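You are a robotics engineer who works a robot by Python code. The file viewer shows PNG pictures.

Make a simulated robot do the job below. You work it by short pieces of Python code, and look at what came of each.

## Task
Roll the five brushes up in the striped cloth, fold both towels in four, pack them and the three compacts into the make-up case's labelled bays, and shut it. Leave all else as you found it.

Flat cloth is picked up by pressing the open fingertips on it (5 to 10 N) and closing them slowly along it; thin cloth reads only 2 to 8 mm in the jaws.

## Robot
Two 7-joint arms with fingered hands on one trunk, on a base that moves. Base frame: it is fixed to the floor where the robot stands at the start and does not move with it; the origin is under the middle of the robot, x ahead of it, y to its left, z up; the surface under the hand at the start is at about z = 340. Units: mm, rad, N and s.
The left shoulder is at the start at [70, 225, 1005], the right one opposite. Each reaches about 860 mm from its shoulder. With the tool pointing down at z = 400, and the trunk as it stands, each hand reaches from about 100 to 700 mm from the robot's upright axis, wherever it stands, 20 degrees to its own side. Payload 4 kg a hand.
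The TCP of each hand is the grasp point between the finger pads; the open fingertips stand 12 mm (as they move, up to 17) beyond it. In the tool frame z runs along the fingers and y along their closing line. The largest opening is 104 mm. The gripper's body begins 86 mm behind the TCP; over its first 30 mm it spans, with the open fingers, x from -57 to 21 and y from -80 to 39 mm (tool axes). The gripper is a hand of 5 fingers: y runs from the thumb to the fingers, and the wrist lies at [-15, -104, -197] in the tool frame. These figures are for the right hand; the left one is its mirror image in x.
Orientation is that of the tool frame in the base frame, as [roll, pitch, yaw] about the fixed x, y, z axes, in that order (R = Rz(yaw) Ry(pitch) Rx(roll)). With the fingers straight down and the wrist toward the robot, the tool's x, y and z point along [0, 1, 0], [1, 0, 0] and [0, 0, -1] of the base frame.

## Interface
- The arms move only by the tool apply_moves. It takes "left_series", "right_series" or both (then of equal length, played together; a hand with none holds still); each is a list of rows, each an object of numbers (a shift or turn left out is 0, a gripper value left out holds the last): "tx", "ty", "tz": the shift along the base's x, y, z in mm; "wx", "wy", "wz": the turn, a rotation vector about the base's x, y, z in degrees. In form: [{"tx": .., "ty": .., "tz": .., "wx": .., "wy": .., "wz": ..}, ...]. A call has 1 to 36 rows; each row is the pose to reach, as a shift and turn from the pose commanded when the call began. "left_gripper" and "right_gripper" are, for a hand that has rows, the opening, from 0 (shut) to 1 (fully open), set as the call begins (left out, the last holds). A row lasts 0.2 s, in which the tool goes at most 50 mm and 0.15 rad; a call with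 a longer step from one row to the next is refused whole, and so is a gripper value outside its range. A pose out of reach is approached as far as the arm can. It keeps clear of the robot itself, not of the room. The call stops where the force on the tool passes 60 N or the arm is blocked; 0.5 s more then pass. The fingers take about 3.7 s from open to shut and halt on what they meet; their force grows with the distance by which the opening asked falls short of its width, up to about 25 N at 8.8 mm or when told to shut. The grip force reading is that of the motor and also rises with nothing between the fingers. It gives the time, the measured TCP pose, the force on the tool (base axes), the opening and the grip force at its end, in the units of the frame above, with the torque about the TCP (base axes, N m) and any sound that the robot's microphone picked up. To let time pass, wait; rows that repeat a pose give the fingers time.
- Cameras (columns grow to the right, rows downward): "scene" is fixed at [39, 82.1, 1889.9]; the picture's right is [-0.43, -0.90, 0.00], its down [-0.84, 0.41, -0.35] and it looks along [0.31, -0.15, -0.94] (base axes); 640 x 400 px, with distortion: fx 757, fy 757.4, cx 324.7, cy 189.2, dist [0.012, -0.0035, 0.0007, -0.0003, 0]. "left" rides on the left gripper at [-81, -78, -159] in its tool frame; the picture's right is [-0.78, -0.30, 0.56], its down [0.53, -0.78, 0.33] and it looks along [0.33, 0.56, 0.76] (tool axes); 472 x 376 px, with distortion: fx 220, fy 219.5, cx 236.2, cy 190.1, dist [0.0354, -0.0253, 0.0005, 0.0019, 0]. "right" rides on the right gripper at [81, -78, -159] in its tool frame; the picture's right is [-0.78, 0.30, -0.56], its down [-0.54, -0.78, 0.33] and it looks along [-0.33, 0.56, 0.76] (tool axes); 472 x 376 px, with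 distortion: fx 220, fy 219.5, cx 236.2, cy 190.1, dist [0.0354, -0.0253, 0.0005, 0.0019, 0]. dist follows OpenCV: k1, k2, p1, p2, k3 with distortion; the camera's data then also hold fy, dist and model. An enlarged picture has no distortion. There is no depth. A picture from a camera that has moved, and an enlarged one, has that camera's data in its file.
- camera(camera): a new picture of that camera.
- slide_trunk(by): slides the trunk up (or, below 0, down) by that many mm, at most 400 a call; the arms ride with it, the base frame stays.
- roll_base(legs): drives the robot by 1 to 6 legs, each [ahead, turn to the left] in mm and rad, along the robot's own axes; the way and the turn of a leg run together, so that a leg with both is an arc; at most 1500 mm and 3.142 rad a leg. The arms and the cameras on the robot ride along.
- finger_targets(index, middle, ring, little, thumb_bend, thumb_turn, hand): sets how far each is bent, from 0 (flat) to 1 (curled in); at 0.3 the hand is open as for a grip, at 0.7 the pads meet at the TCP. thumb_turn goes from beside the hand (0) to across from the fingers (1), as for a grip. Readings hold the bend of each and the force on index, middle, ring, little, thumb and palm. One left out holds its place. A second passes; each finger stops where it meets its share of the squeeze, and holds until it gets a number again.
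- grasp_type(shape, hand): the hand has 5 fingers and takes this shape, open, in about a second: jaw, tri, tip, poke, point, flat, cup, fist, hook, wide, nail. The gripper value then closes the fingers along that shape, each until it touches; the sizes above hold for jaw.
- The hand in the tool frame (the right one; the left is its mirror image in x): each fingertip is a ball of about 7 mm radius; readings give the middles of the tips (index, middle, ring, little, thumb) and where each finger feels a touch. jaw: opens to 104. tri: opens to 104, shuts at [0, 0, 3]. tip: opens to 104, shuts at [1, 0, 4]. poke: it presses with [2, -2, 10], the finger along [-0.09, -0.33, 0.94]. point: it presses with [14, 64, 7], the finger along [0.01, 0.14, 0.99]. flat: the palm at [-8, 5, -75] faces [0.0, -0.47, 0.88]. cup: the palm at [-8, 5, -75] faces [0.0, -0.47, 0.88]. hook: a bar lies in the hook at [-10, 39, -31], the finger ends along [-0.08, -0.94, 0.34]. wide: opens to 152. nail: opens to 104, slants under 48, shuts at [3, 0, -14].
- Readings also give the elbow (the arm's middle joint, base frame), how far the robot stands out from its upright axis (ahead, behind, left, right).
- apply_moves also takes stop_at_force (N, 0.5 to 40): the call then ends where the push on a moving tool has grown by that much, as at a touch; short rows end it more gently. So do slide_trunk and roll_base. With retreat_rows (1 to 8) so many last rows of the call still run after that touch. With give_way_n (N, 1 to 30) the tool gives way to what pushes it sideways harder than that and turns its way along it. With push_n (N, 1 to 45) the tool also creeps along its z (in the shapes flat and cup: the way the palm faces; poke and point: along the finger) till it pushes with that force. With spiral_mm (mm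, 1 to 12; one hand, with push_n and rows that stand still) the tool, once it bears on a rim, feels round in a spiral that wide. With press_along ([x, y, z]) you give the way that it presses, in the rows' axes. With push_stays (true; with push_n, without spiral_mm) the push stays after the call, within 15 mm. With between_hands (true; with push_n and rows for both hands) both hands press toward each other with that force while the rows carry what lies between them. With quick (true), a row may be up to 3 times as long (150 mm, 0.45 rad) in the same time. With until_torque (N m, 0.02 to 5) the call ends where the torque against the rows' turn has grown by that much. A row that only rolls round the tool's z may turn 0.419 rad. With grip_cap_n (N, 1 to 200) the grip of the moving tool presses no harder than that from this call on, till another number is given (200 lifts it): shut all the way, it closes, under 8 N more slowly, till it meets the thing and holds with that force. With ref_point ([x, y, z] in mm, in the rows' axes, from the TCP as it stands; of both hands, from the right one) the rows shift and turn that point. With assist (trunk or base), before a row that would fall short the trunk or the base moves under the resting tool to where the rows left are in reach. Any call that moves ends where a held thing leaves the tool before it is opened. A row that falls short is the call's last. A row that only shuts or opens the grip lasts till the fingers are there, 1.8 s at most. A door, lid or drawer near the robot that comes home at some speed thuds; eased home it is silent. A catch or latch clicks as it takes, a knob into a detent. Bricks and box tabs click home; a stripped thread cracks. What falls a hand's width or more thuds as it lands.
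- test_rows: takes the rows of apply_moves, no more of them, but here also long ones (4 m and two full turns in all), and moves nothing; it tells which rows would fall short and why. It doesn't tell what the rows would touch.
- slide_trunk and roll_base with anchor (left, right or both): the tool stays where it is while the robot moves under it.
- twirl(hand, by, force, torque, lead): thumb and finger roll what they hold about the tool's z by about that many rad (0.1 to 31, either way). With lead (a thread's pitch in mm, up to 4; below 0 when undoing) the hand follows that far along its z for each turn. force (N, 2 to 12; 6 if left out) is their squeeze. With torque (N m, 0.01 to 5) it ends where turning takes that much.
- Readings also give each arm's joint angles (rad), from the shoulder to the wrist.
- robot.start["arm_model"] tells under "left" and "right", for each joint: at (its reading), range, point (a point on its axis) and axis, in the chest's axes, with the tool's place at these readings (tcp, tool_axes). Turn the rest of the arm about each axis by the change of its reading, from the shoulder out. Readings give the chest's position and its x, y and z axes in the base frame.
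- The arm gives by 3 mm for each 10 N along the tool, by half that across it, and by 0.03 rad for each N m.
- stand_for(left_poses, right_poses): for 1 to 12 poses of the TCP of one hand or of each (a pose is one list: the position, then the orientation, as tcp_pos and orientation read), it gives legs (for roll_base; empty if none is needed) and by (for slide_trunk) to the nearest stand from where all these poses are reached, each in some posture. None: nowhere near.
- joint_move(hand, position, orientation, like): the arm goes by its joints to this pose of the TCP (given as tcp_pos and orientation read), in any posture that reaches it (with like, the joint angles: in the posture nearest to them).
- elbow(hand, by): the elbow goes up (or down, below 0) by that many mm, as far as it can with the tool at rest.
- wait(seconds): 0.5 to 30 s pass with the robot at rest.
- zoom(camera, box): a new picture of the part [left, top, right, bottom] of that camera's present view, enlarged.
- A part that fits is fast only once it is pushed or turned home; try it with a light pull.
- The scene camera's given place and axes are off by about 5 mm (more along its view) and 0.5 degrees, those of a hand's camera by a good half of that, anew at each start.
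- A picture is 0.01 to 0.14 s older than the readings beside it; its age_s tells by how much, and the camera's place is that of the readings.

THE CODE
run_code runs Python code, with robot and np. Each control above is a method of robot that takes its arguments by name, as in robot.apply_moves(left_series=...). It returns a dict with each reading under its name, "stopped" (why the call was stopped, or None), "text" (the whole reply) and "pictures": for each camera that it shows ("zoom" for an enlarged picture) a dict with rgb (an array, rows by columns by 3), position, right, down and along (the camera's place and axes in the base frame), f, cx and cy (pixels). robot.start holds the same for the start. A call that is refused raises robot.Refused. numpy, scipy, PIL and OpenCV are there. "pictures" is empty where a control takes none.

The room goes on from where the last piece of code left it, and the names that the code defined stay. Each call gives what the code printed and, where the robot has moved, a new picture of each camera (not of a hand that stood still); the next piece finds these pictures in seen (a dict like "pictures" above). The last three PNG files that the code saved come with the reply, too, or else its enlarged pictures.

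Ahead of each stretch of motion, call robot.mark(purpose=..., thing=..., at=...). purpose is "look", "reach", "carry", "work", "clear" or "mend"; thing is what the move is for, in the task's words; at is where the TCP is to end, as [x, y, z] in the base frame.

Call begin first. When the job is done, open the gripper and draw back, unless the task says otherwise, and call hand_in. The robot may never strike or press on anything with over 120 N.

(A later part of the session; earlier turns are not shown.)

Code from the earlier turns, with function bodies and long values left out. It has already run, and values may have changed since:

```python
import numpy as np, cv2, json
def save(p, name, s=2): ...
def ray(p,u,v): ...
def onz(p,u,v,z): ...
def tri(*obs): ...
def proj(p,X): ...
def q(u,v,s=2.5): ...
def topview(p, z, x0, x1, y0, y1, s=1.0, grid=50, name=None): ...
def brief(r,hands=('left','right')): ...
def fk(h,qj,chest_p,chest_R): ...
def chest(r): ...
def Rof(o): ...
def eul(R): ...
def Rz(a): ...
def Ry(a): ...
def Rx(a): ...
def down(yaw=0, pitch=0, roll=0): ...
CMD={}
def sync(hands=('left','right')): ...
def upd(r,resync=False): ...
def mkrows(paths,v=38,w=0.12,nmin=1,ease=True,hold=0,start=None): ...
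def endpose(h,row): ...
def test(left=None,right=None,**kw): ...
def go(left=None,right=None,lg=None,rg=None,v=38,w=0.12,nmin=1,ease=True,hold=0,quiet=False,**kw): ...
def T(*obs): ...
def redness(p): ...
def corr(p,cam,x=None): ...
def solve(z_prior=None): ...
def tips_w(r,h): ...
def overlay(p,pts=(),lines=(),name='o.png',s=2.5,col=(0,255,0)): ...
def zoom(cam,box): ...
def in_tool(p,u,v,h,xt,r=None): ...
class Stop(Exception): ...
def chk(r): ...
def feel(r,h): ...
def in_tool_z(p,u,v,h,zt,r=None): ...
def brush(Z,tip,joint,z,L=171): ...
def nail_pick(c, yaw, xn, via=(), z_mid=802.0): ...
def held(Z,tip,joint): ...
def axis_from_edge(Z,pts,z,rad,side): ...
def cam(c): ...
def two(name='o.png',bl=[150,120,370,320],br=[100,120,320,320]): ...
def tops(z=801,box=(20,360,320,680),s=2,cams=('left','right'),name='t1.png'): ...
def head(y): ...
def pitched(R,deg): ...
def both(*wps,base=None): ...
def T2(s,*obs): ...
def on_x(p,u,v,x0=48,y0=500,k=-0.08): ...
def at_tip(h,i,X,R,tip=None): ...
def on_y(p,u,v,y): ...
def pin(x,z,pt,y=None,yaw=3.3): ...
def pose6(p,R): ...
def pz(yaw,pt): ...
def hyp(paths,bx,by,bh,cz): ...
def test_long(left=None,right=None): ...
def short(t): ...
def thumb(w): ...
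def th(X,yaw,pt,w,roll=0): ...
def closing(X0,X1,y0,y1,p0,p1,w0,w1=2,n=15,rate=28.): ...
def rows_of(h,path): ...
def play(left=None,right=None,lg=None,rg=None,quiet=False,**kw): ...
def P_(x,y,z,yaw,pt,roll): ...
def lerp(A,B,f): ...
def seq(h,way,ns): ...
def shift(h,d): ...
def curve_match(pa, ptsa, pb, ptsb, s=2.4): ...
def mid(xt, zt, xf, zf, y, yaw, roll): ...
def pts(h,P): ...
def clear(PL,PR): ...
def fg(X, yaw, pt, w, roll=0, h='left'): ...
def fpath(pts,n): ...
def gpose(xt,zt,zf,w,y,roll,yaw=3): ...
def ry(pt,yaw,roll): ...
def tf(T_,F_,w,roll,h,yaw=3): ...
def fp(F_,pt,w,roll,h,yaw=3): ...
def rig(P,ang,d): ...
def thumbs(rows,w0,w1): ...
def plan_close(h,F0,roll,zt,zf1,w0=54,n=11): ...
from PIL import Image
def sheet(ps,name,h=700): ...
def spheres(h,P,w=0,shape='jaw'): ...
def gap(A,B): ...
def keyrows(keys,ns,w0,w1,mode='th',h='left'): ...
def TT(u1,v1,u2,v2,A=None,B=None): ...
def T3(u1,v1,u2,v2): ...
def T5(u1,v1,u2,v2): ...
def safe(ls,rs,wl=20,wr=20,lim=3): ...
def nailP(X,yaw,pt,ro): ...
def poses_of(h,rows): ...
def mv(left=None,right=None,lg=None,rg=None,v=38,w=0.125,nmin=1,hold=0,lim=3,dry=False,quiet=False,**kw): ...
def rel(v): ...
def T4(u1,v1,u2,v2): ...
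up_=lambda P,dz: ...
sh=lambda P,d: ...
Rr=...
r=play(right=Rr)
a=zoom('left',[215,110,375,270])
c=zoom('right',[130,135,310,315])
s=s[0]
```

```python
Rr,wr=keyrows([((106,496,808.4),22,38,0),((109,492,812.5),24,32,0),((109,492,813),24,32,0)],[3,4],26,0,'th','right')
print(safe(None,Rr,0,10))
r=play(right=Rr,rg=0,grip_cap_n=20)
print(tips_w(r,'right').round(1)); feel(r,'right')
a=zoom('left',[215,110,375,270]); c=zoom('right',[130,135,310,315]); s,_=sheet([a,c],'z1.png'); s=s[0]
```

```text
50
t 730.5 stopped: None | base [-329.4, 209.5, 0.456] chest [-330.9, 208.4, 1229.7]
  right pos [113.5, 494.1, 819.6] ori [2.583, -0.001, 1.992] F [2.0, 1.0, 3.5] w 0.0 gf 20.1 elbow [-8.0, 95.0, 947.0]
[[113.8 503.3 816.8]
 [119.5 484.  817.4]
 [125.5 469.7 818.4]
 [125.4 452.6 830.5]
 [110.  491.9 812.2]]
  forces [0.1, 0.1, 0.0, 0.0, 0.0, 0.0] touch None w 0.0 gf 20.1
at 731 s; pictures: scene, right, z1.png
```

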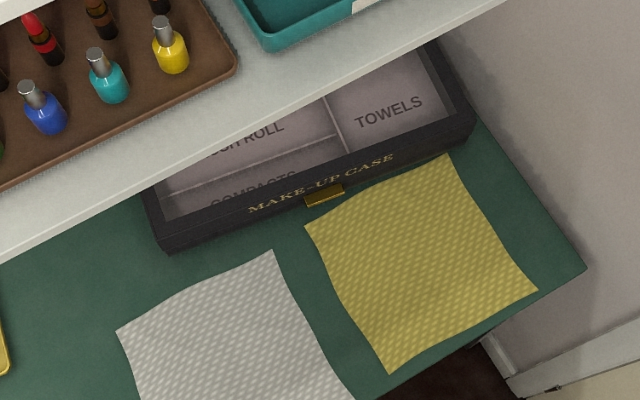

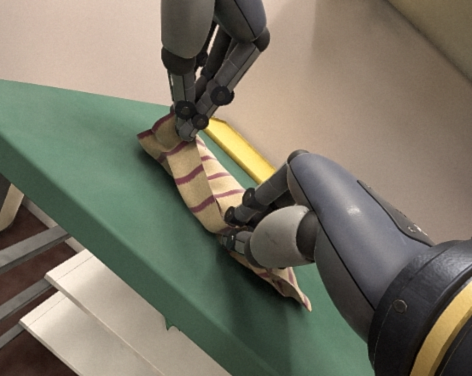

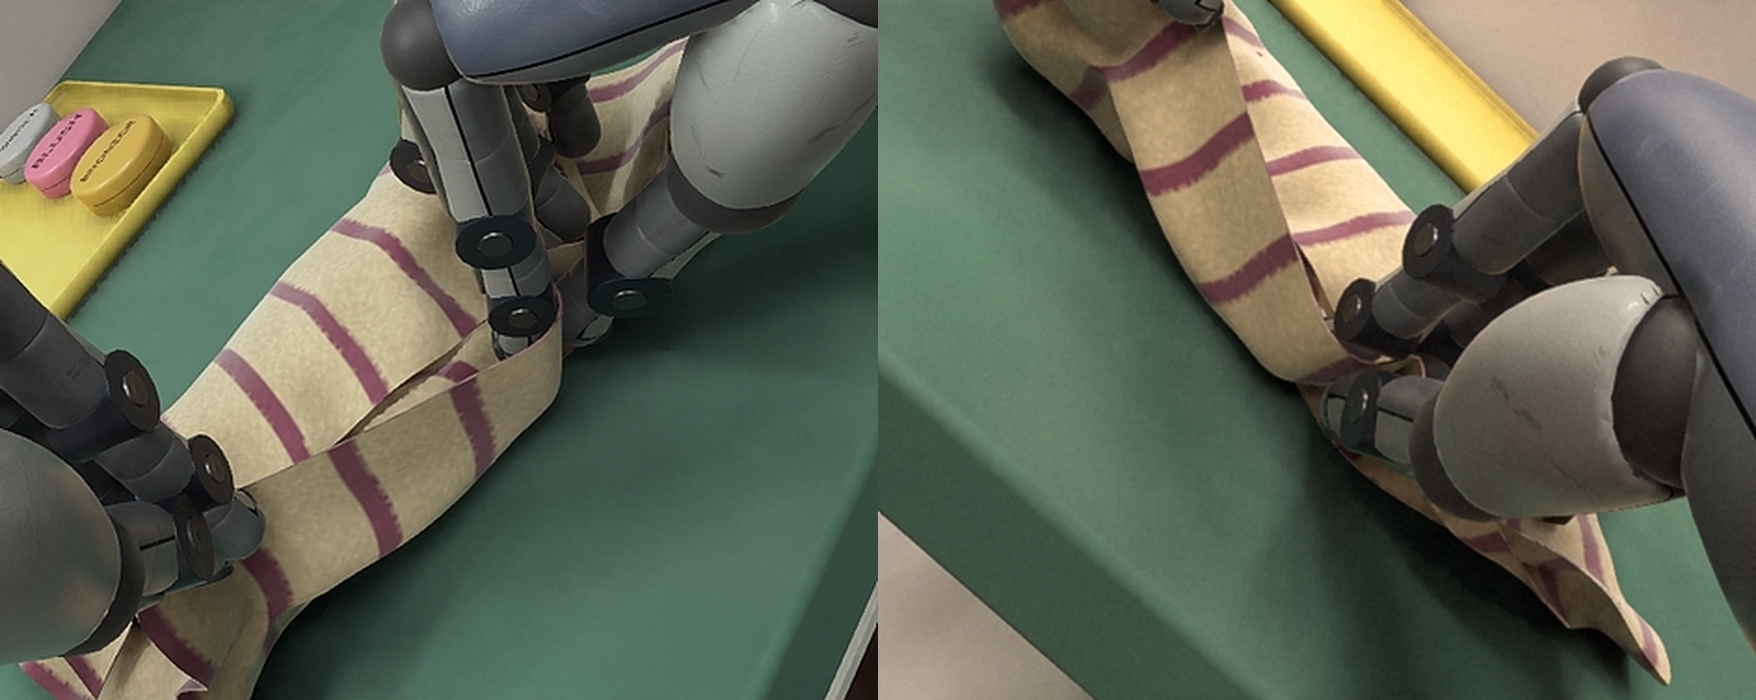

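```python
robot.mark(purpose='work',thing='striped cloth',at=[201,498,846])
print(CMD['left'][0]+CMD['left'][1]@thumb(0))
def thl(X,yaw,pt):  # the left thumb has passed its rest place; its grip is about at the TCP
    R=down(yaw,pt,0); return (np.array(X,float)-R@np.array([0,0,3.]),R)
Lw=[thl((131,586,866),-34,20),thl((172,586,883),-36,17),thl((210,585,866),-40,13),thl((231,584,840),-44,10)]
Rw=[th((116,493,844),28,28,0),th((145,493,865),33,22,0),th((177,493,859),38,17,0),th((195,493,843),42,13,0)]
r=mv(left=Lw,right=Rw,v=15,w=0.08)
print(tips_w(r,'left').round(1)); print(tips_w(r,'right').round(1))
a=zoom('left',[150,70,370,310]); c=zoom('right',[110,90,350,340]); s,_=sheet([a,c],'z1.png'); s=s[0]
```

```text
[114.8 590.5 852.5]
rows 12 gap 38 zmin {'left': 832, 'right': 815} reach True
t 733.8 stopped: None | base [-329.4, 209.5, 0.456] chest [-330.8, 208.2, 1228.8]
  left pos [230.7, 582.9, 843.1] ori [2.963, 0.0, 0.801] F [0.3, -4.1, 1.6] w 0.0 gf 20.1 elbow [-151.0, 666.0, 1119.0]
  right pos [200.1, 497.7, 847.0] ori [2.916, 0.002, 2.303] F [0.7, 0.3, 1.6] w 0.0 gf 20.1 elbow [74.0, 80.0, 1009.0]
[[227.1 578.4 840. ]
 [241.5 590.  839. ]
 [250.5 603.1 842.3]
 [260.2 614.6 855.3]
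 [233.  583.  841. ]]
[[196.7 505.8 843. ]
 [209.6 489.4 842.8]
 [218.7 477.8 845.6]
 [227.  464.5 859.4]
 [197.7 493.4 842.8]]
at 734 s; pictures: scene, right, left, z1.png
```

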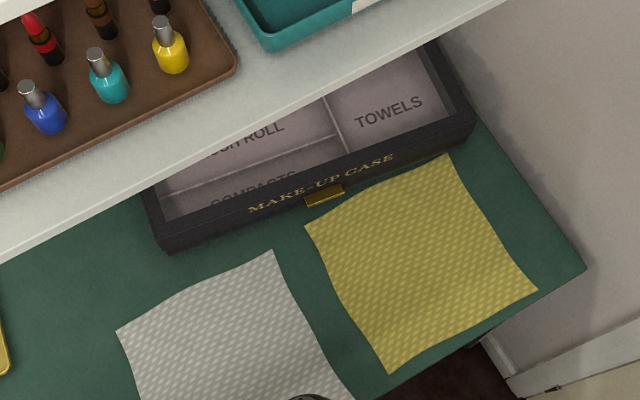

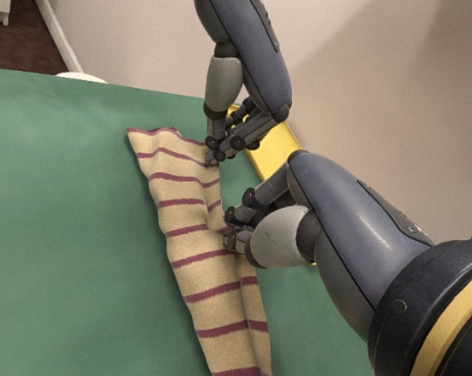

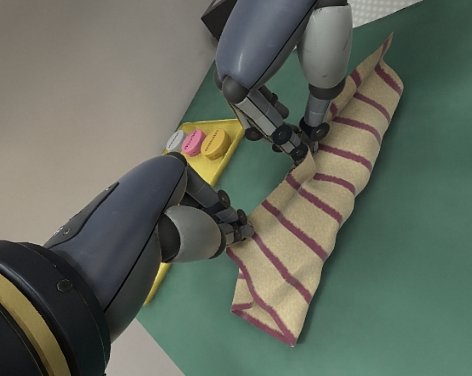

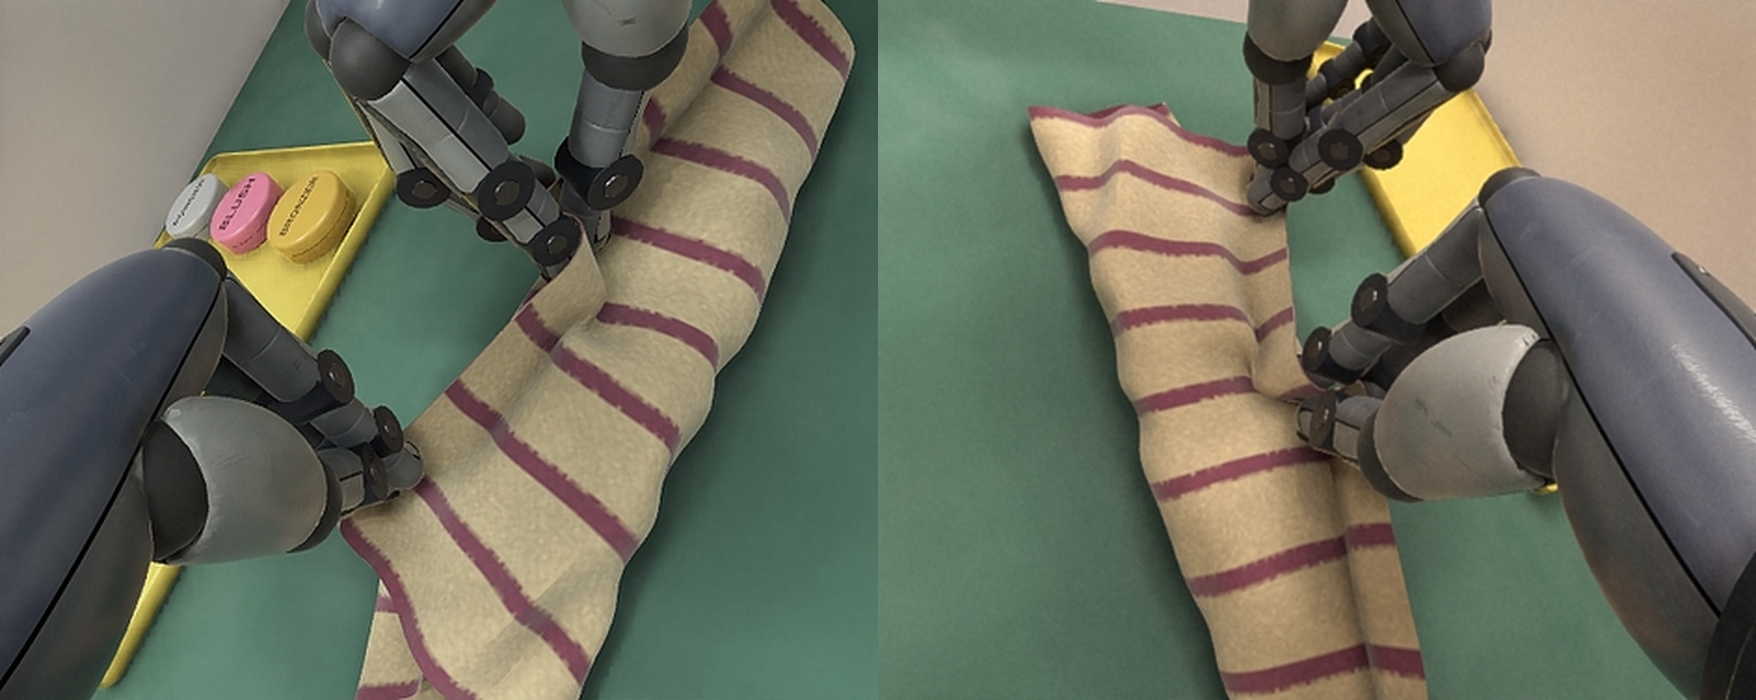

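```python
for n,t in dict(n3=(760,280,1158,492),n4=(716,358,1143,403),n5=(677,440,1120,322),n6=(632,552,1093,247),n7=(584,670,1060,184),t4=(650,320,1195,392),t5=(610,392,1175,316),t6=(560,490,1150,240),c5=(553,347,1258,334),c6=(495,425,1245,270),e5=(522,312,1292,313),e6=(452,385,1287,254),c2=(655,146,1345,545),c1=(717,72,1367,658)).items(): print(n,*T4(*t))
ps=tops(815,(90,300,350,680),2.6)
```

```text
n3 [151.5 494.9 820.4] [0.9, 0.9]
n4 [156.3 519.7 821.7] [0.0, 0.0]
n5 [158.4 544.8 823.9] [0.3, 0.3]
n6 [163.  574.4 818. ] [1.1, 1.1]
n7 [168.1 606.2 807.9] [0.6, 0.6]
t4 [170.6 515.7 829.9] [2.1, 2.1]
t5 [173.1 539.4 832.6] [1.7, 1.7]
t6 [178.3 568.  829.9] [1.4, 1.4]
c5 [197.9 527.3 831.4] [0.6, 0.6]
c6 [210.5 553.5 826. ] [1.0, 1.0]
e5 [199.9 525.8 848.6] [0.1, 0.1]
e6 [217.9 549.5 842.2] [0.1, 0.1]
c2 [188.1 457.7 835.8] [0.4, 0.4]
c1 [177.4 431.2 836.3] [0.3, 0.3]
at 734 s; pictures: t1.png
```

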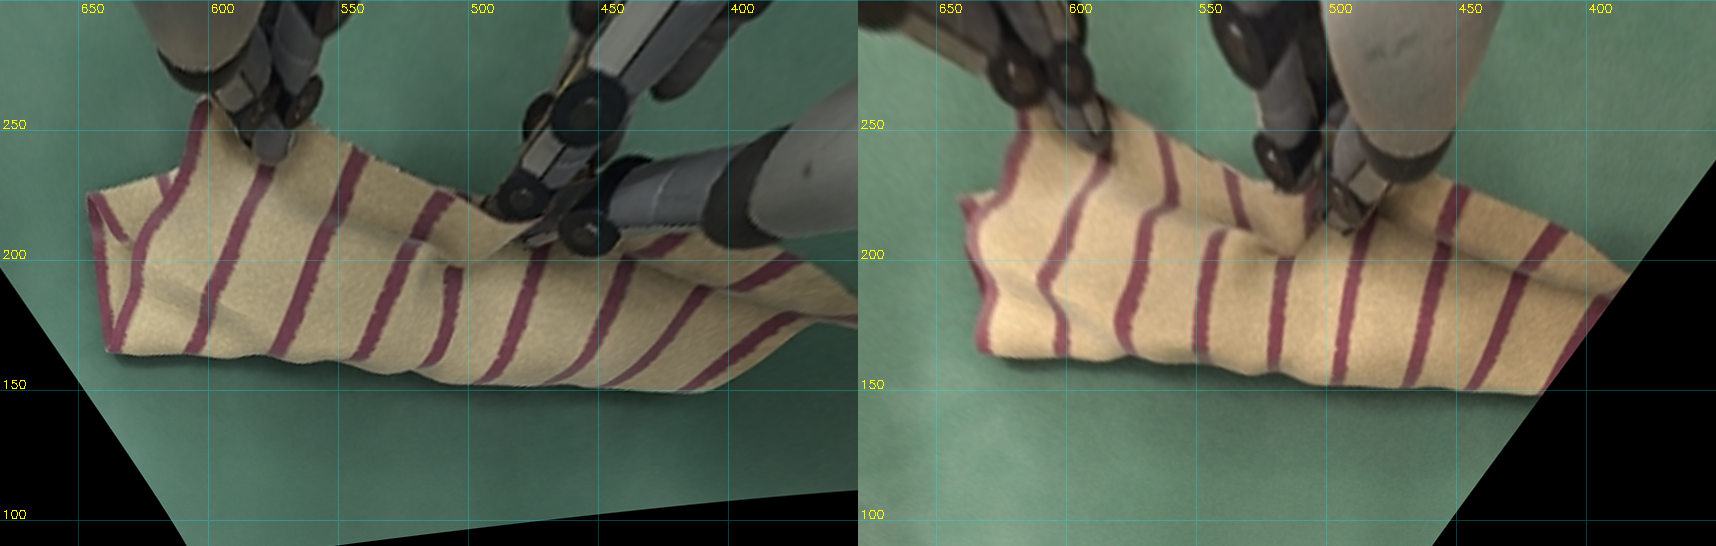

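```python
robot.mark(purpose='work',thing='striped cloth',at=[223,498,832])
Lw=[thl((243,586,836),-46,7),thl((248,587,824),-48,3)]
Rw=[th((211,493,840),44,9,0),th((219,493,829),47,4,0)]
r=mv(left=Lw,right=Rw,v=7,w=0.06)
print(tips_w(r,'left').round(1)); print(tips_w(r,'right').round(1))
a=cam('left'); c=cam('right'); s,_=sheet([a,c],'z1.png'); s=s[0]
ps=tops(815,(90,300,350,680),2.6)
```

```text
rows 6 gap 28 zmin {'left': 816, 'right': 822} reach True
t 735.9 stopped: None | base [-329.4, 209.5, 0.456] chest [-330.9, 208.1, 1228.8]
  left pos [248.2, 586.3, 827.4] ori [3.086, 0.0, 0.731] F [-0.2, -3.7, 0.7] w 0.0 gf 19.3 elbow [-101.0, 604.0, 1119.0]
  right pos [224.1, 498.6, 833.0] ori [3.072, -0.004, 2.395] F [1.1, 1.8, 3.0] w 0.0 gf 19.8 elbow [89.0, 98.0, 1032.0]
[[244.  582.3 824.3]
 [258.8 592.4 821.1]
 [269.3 605.2 826.6]
 [280.9 614.7 839.7]
 [250.8 586.9 825.8]]
[[219.5 505.9 828.7]
 [233.8 490.7 828.6]
 [244.3 480.4 831.4]
 [255.3 469.4 845.3]
 [221.7 493.6 829.6]]
at 737 s; pictures: scene, right, left, z1.png, t1.png
```

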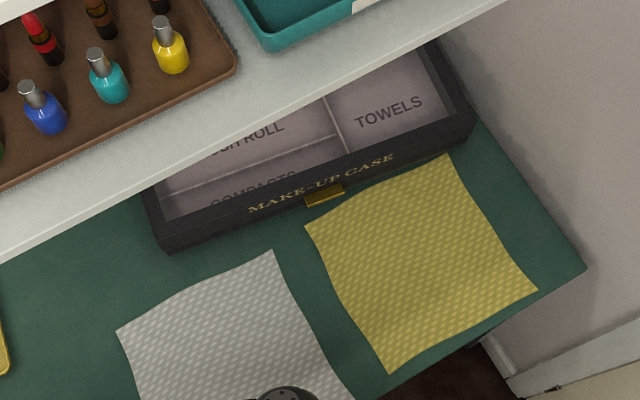

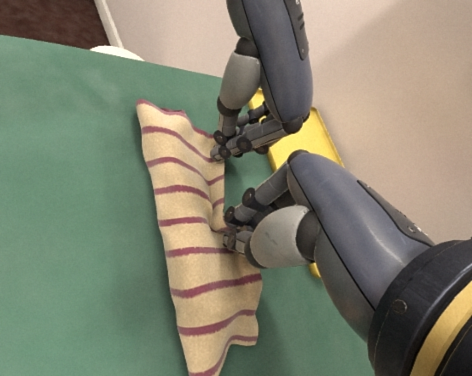

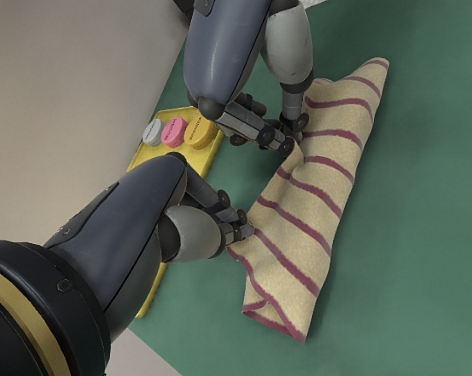

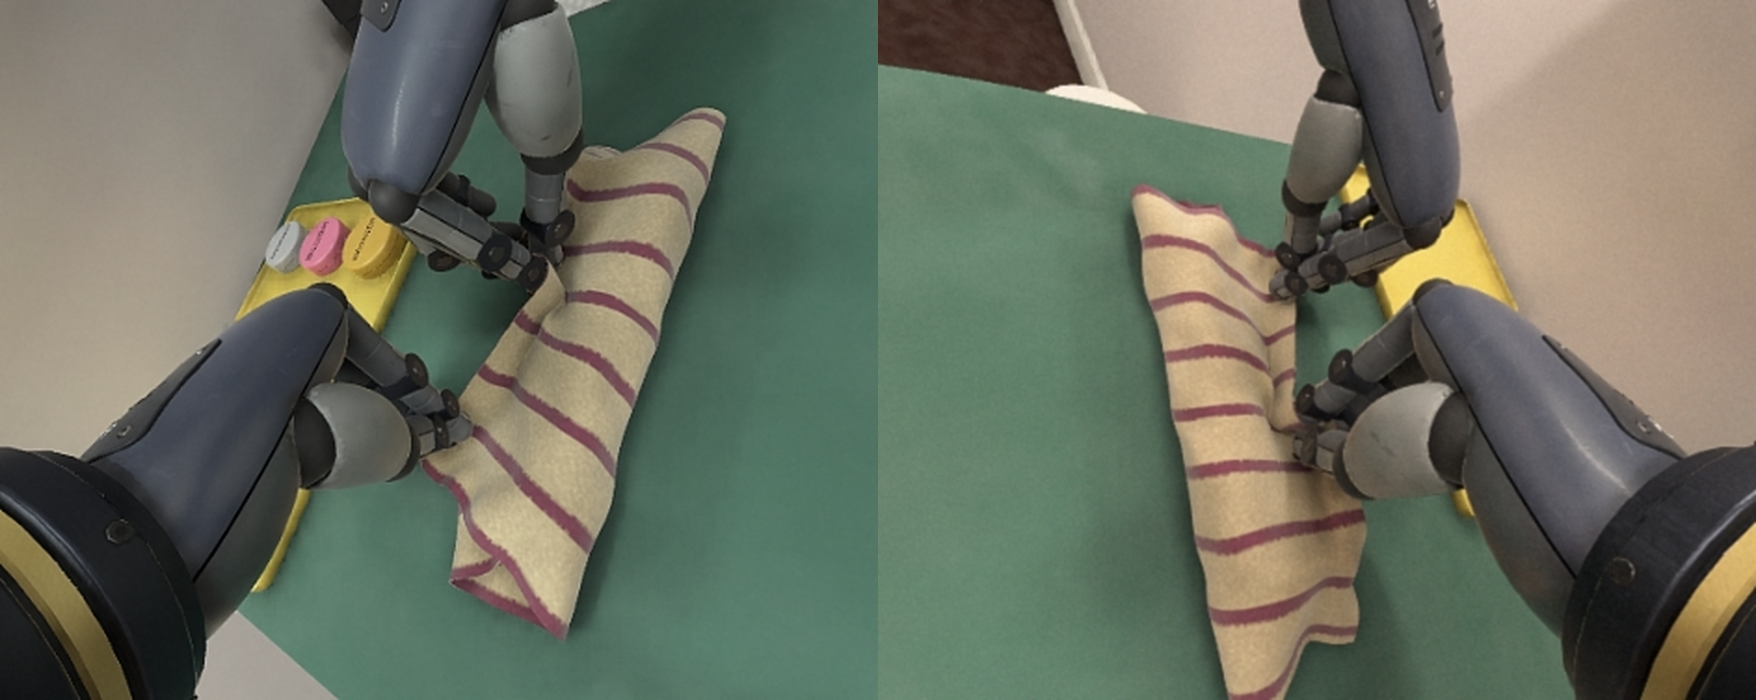

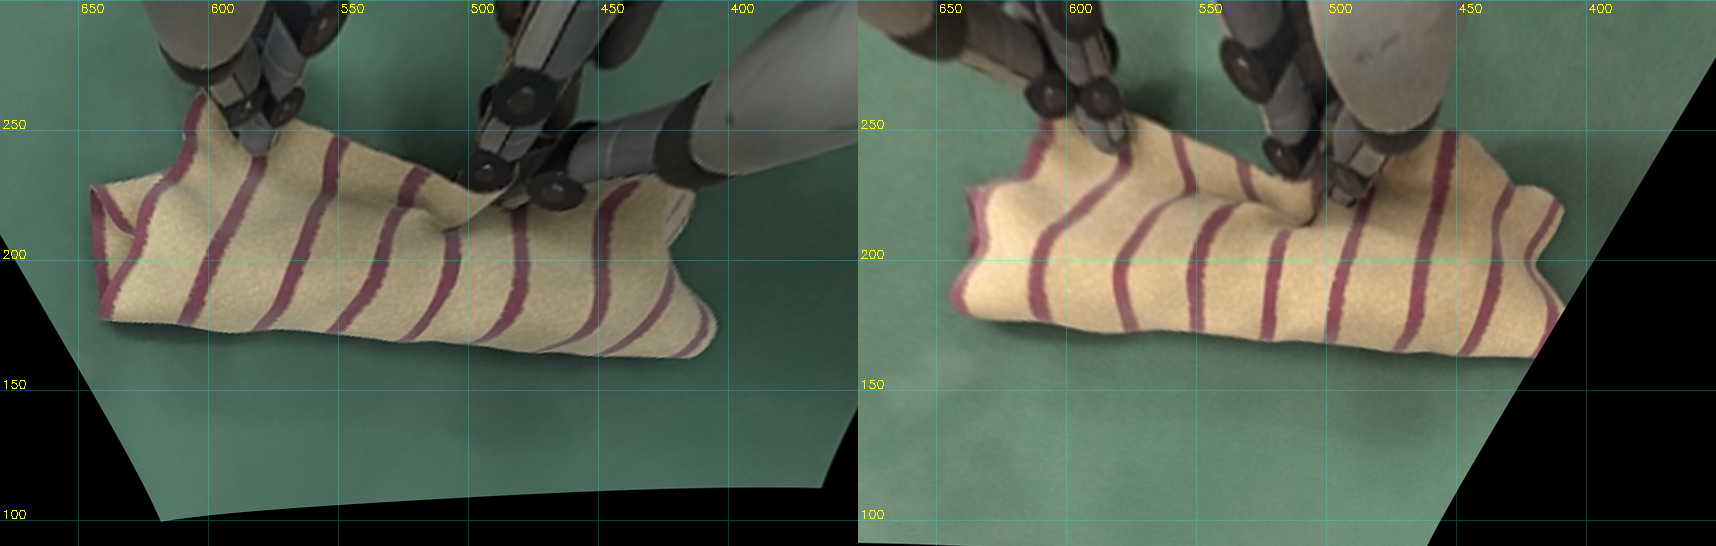

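```python
robot.mark(purpose='clear',thing='striped cloth',at=[225,470,885])
L0,R0=CMD['left'],CMD['right']
L=[sh(L0,d) for d in ((2,0,-1),(6,0,-4),(11,0,-7),(16,1,-8),(20,3,-2),(22,6,14),(20,10,36),(14,14,56))]
Rr=[sh(R0,d) for d in ((2,0,-1),(7,0,-5),(13,0,-9),(19,-1,-11),(23,-3,-5),(24,-7,12),(20,-14,34),(10,-24,52))]
print(safe(L,Rr,16,16))
r=play(left=L,right=Rr,lg=16/104,rg=16/104)
a=cam('left'); c=cam('right'); s,_=sheet([a,c],'z1.png'); s=s[0]
ps=tops(815,(90,300,350,680),2.6)
```

```text
19
t 737.9 stopped: None | base [-329.4, 209.5, 0.456] chest [-330.7, 208.0, 1229.0]
  left pos [253.1, 586.2, 822.6] ori [3.086, 0.0, 0.733] F [1.1, -0.2, 1.3] w 15.8 gf 4.8 elbow [-80.0, 562.0, 1119.0]
  right pos [237.4, 498.1, 823.8] ori [3.074, -0.002, 2.397] F [-0.6, -2.2, 2.5] w 14.7 gf 3.7 elbow [89.0, 101.9, 1034.0]
at 739 s; pictures: scene, right, left, z1.png, t1.png
```

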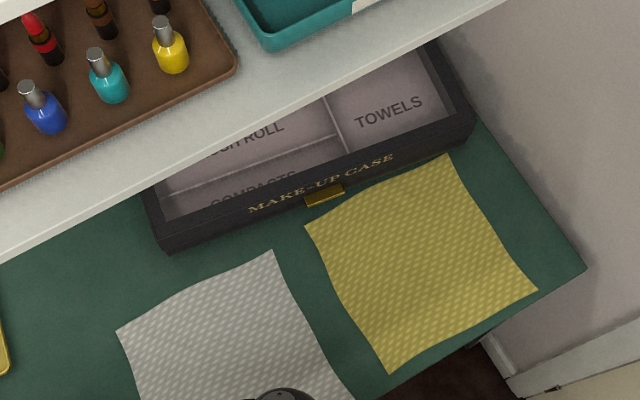

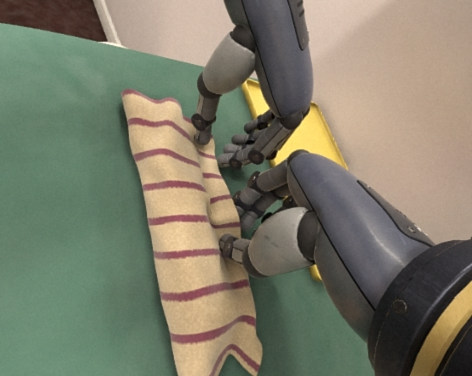

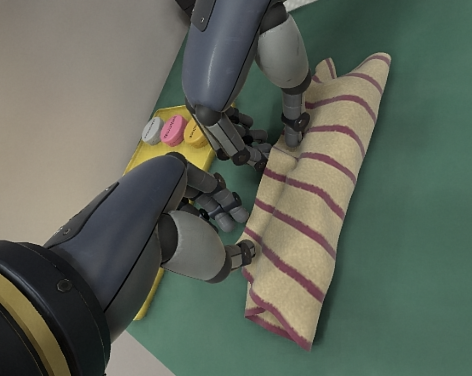

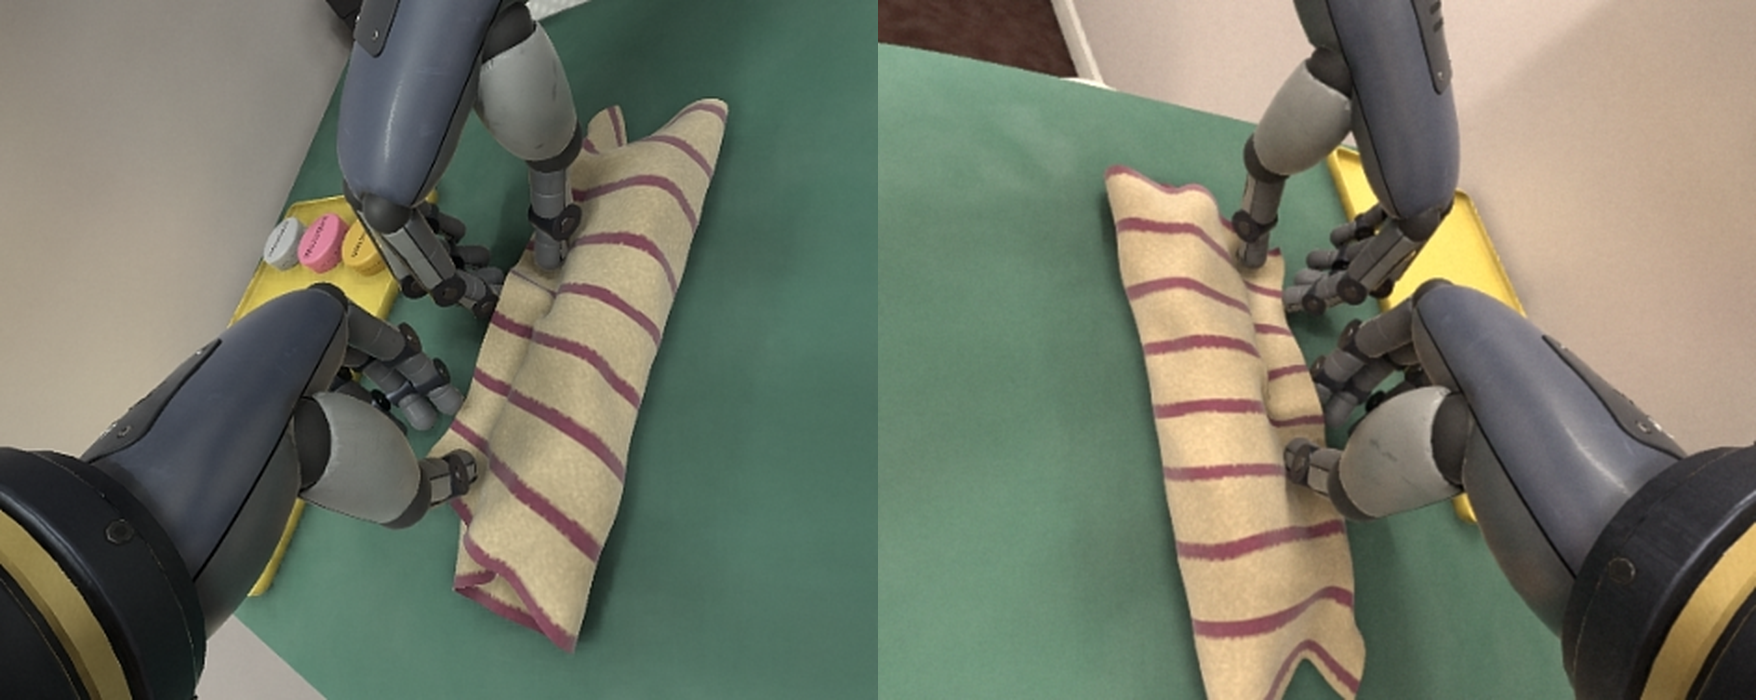

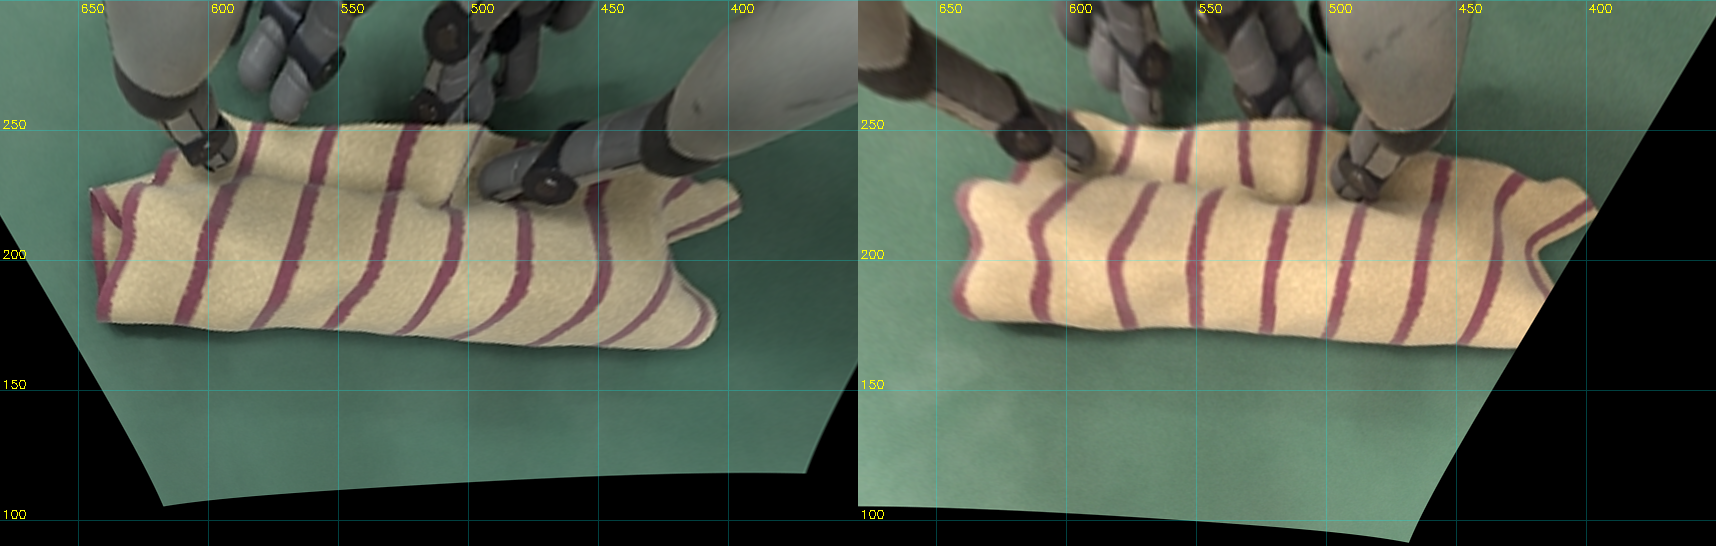

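```python
print(r['text'])
```

```text
t: 737.9
left_tcp_pos: [253.1, 586.2, 822.6]
left_orientation: [3.086, 0.0, 0.733]
left_contact_force: [1.1, -0.2, 1.3]
left_moment: [0.29, 0.33, -0.04]
left_width: 15.8
left_grasp_force: 4.8
left_shape: jaw
left_bend: [0.63, 0.64, 0.64, 0.64, 0.64, 1.0]
left_finger forces: [0.1, 0.0, 0.0, 0.0, 0.0, 0.0]
left_fingertips: [[-5.6, 15.2, 4.2], [10.5, 16.0, 4.1], [27.7, 15.6, 0.1], [43.2, 17.7, -12.1], [0.4, -16.6, 2.5]]
left_joint angles: [1.223, 0.009, -1.477, 0.105, 2.194, -1.073, -1.51]
left_elbow: [-80.0, 562.0, 1119.0]
left hand out of reach, approached as far as the arm can: row 3 (row 3: the arm is stretched; short by 7.0 mm and 0.0 rad)
right_tcp_pos: [237.4, 498.1, 823.8]
right_orientation: [3.074, -0.002, 2.397]
right_contact_force: [-0.6, -2.2, 2.5]
right_moment: [0.21, 0.09, 0.03]
right_width: 14.7
right_grasp_force: 3.7
right_shape: jaw
right_bend: [0.64, 0.64, 0.64, 0.65, 0.65, 1.0]
right_finger forces: [0.0, 0.0, 0.1, 0.0, 0.0, 0.1]
right_fingertips: [[5.5, 14.6, 4.3], [-10.6, 15.8, 4.5], [-28.0, 15.0, 0.2], [-41.8, 16.9, -11.8], [-0.1, -14.9, 2.1]]
right_joint angles: [0.904, 0.223, -1.18, 1.253, 0.471, -0.949, 0.679]
right_elbow: [89.0, 101.9, 1034.0]
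left joints allow a turn about the tool's z of: [0.0, 0.0]
right joints allow a turn about the tool's z of: [1.396, -1.396]
trunk travel left (down, up): [-724.0, 216.0]
robot x, y, heading: [-329.4, 209.5, 0.456]
stands out: [760.0, 270.0, 310.0, 360.0]
chest position: [-330.7, 208.0, 1229.0]
chest axes: [[0.8984, 0.4391, -0.0002], [-0.4391, 0.8984, 0.0002], [0.0003, -0.0001, 1.0]]
at 739 s; pictures: none, as the robot has not moved
```

```python
sync()
sc=cam('scene'); z_=zoom('scene',[90,130,560,400]); save(z_,'z1.png',2)
Image.fromarray(topview(sc,801,30,430,-400,350,2.0)).save('t1.png')
def edge_x(y): return 48-0.08*(y-500)
def seqW(Y0,yl,yr,pt=40):
    L=[fg((112,232,809),-5,35,62),fg((72,229,809),-5,35,62),th((58,236,806),-5,50,0),th((170,236,980),-10,42,0),th((265,Y0+70,1050),(yl-10)/2,40,0),th((293,Y0+9,1050),yl,pt,0),th((303,Y0-116,930),yl,pt,0),th((293,Y0+9,813),yl,pt,0)]
    R=[fg((128,22,809),12,35,62,0,'right'),fg((90,19,809),12,35,62,0,'right'),th((75,11,806),12,50,0),th((180,11,980),5,42,0),th((100,Y0-80,1050),(yr+5)/2,40,0),th((68,Y0-9,1050),yr,pt,0),th((78,Y0-134,930),yr,pt,0),th((68,Y0-9,813),yr,pt,0)]
    return L,R
for hd in (-0.1,-0.35,-0.6):
  for yl,yr in ((-70,-50),(-80,-65)):
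    L,Rr=seqW(170,yl,yr)
    print(hd,yl,yr,[round(gap(spheres('left',A,0),spheres('right',B,0))) for A,B in zip(L,Rr)],test_long(left=hyp(L,-329,209.5,hd,1229),right=hyp(Rr,-329,209.5,hd,1229)))
```

```text
-0.1 -70 -50 [53, 53, 67, 59, 72, 91, 91, 91] right hand would fall short: row 6, 7 (row 6: the arm would meet the robot's body; short by 36.0 mm and 0.227 rad; another posture of the arm reaches the last pose; with assist the robot looks for a place from which the rows are in reach)
-0.1 -80 -65 [53, 53, 67, 59, 60, 65, 65, 65] right hand would fall short: row 6, 7, 8 (row 6: the arm would meet the robot's body; short by 54.0 mm and 0.436 rad; no clear posture reaches the last pose from here; it does with the tool turned by [0.14, 0.227, 0.0] rad about the base axes; with assist the robot looks for a place from which the rows are in reach)
-0.35 -70 -50 [53, 53, 67, 59, 72, 91, 91, 91] right hand would fall short: row 6, 7, 8 (row 6: the arm would meet the robot's body; short by 43.0 mm and 0.279 rad; the last pose is in reach with the trunk moved by -550.0 mm; with assist the robot looks for a place from which the rows are in reach)
-0.35 -80 -65 [53, 53, 67, 59, 60, 65, 65, 65] right hand would fall short: row 6, 7, 8 (row 6: the arm would meet the robot's body; short by 60.0 mm and 0.471 rad; no clear posture reaches the last pose from here; it does with the tool turned by [0.175, 0.489, 0.0] rad about the base axes; with assist the robot looks for a place from which the rows are in reach)
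-0.6 -70 -50 [53, 53, 67, 59, 72, 91, 91, 91] left hand would fall short: row 4, 5, 6, 7, 8 (row 4: joint 4 at its end (1 is at the shoulder); short by 42.0 mm and 0.035 rad; another posture of the arm reaches the last pose; with assist the robot looks for a place from which the rows are in reach) | right hand would fall short: row 6, 7, 8 (row 6: the arm would meet the robot's body; short by 65.0 mm and 0.419 rad; no clear posture reaches the last pose from here; it does with the tool turned by [0.209, 0.419, 0.244] rad about the base axes; with assist the robot looks for a place from which the rows are in reach)
-0.6 -80 -65 [53, 53, 67, 59, 60, 65, 65, 65] left hand would fall short: row 4, 5, 6, 7, 8 (row 4: joint 4 at its end (1 is at the shoulder); short by 42.0 mm and 0.035 rad; another posture of the arm reaches the last pose; with assist the robot looks for a place from which the rows are in reach) | right hand would fall short: row 6, 7, 8 (row 6: the arm would meet the robot's body; short by 76.0 mm and 0.611 rad; no clear posture reaches the last pose from here; with assist the robot looks for a place from which the rows are in reach)
at 739 s; pictures: scene, z1.png, t1.png
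```

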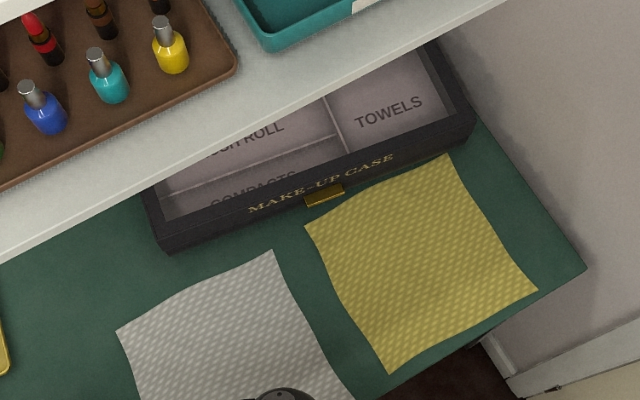

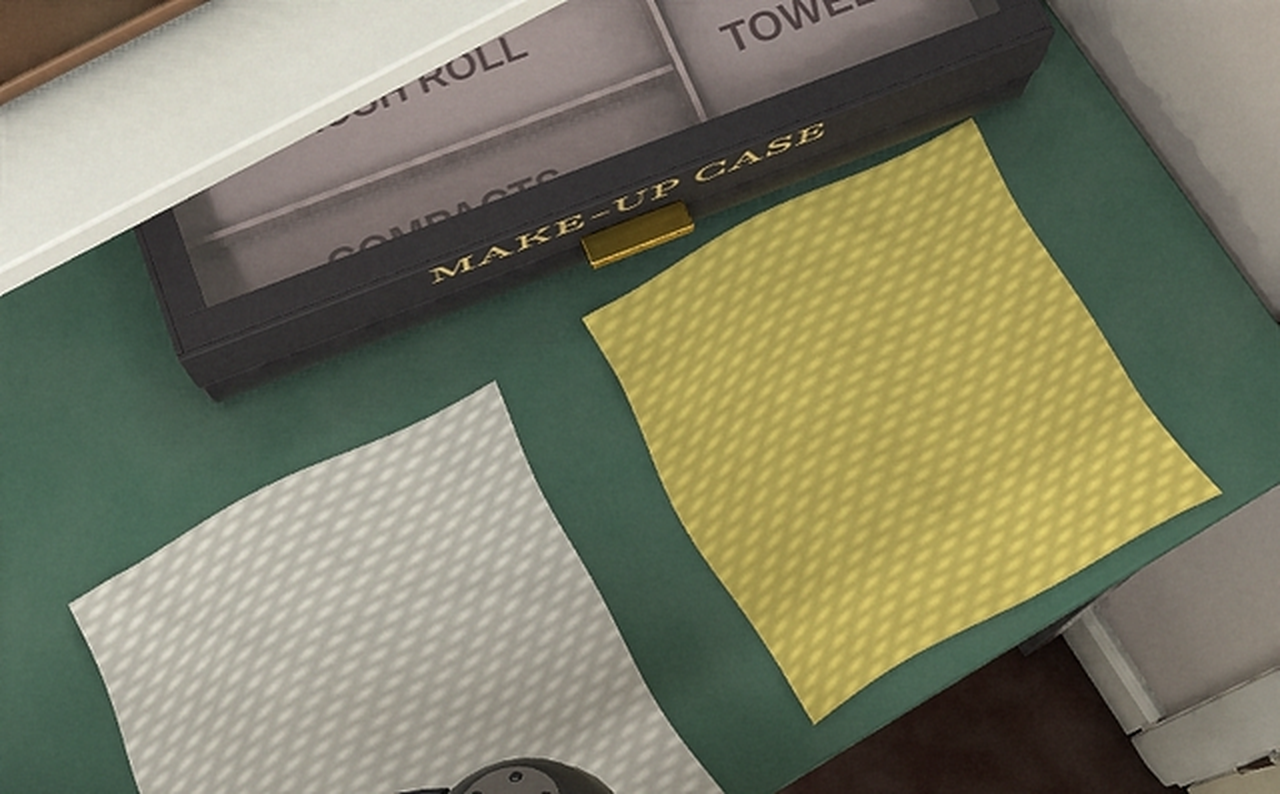

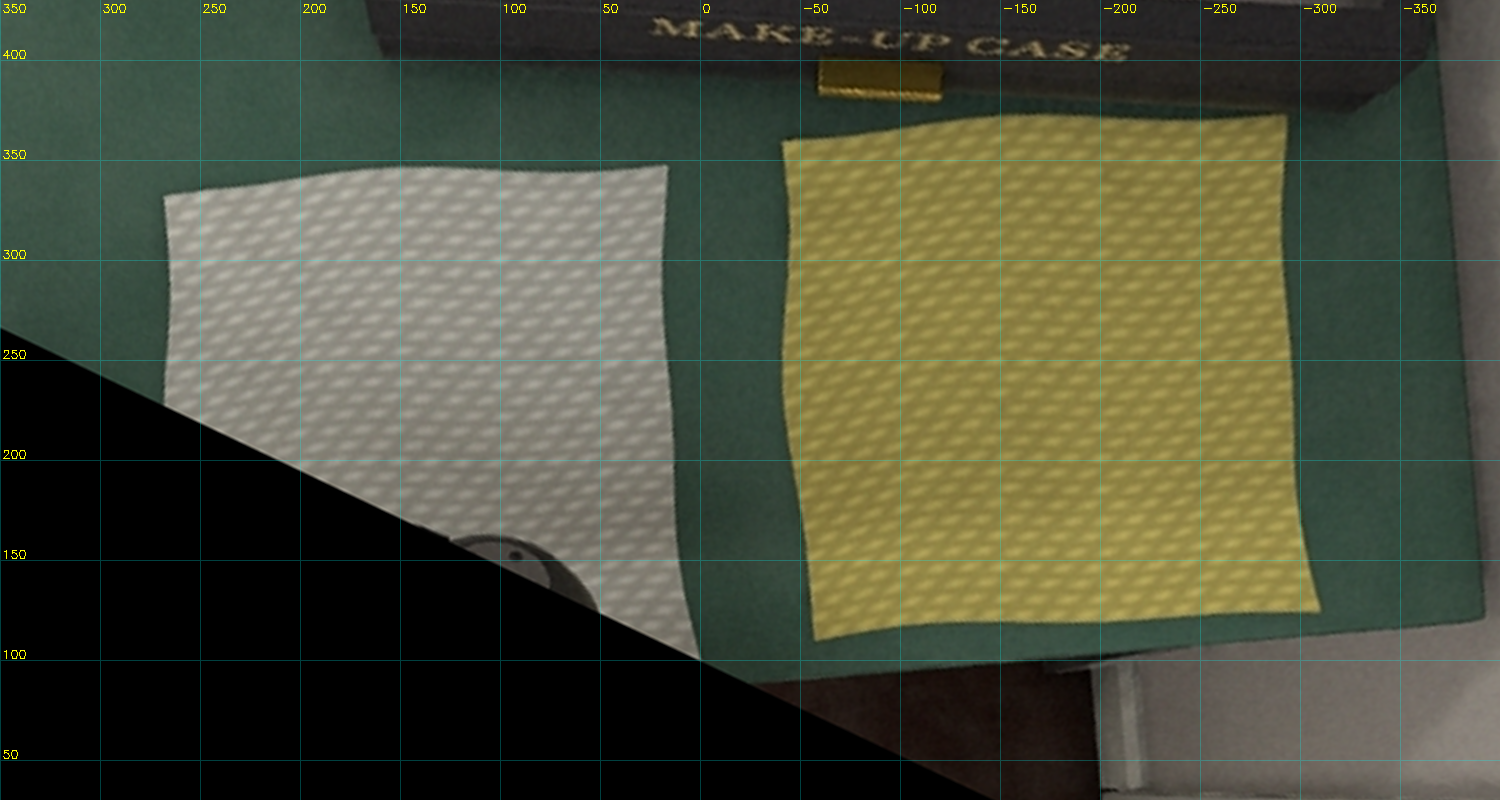

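```python
am=robot.start['arm_model']
for h in ('left','right'):
    print(h)
    m=am[h]
    if isinstance(m,dict):
        for k,v in m.items(): print(' ',k,v)
    else: print(m)
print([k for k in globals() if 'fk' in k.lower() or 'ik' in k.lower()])
```

```text
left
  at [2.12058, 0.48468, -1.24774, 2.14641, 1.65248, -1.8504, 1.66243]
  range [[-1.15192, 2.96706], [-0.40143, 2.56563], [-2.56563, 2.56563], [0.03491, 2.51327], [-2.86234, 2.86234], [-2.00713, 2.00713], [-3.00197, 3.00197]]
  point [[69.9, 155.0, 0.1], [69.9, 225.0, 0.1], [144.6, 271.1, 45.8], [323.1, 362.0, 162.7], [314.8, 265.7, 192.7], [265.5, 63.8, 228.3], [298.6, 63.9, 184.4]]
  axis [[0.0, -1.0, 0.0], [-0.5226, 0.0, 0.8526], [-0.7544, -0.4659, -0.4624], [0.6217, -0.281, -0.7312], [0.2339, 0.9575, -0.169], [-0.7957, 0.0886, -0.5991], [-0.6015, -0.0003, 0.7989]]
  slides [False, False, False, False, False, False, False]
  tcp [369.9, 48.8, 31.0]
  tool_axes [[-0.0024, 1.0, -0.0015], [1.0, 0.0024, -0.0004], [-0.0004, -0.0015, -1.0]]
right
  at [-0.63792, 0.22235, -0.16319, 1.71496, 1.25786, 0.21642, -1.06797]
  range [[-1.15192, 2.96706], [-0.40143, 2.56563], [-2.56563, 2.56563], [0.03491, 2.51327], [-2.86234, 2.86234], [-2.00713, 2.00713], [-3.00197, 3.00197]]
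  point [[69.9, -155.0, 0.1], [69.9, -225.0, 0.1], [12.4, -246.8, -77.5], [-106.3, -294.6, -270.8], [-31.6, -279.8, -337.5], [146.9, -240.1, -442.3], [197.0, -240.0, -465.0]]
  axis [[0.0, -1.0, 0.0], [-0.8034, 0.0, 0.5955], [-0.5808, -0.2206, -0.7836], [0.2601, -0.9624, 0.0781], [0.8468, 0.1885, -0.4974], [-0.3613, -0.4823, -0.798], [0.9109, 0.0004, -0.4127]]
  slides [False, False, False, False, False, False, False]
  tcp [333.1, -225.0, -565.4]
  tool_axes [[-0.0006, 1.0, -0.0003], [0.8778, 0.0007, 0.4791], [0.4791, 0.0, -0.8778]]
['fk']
at 739 s; pictures: none, as the robot has not moved
```

```python
robot.mark(purpose='clear',thing='striped cloth',at=[190,420,880])
r=mv(left=[P_(250,588,850,-47,4,0),P_(160,580,885,-30,14,0)],right=[P_(240,496,852,47,5,0),P_(185,420,885,42,14,0)],v=24,w=0.1,lg=40/104,rg=40/104)
print(r['left_joint angles'],r['right_joint angles'])
a=cam('left'); c=cam('right'); s,_=sheet([a,c],'z1.png'); s=s[0]
ps=tops(815,(90,300,350,680),2.6)
```

```text
rows 7 gap 14 zmin {'left': 825, 'right': 827} reach True
t 741.6 stopped: None | base [-329.3, 209.5, 0.456] chest [-330.7, 208.3, 1229.3]
  left pos [159.2, 579.9, 885.2] ori [2.897, 0.0, 1.047] F [3.3, -2.0, -0.5] w 39.6 gf 0.0 elbow [-240.0, 741.0, 1170.0]
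  right pos [185.0, 420.0, 884.8] ori [2.897, -0.002, 2.301] F [1.6, 0.4, 1.4] w 38.9 gf 0.0 elbow [80.0, 1.0, 1016.0]
[1.349, 0.761, -1.791, 1.496, 1.901, -0.344, -0.576] [0.745, 0.499, -1.141, 1.871, 0.175, -1.168, 0.976]
at 742 s; pictures: scene, right, left, z1.png, t1.png
```

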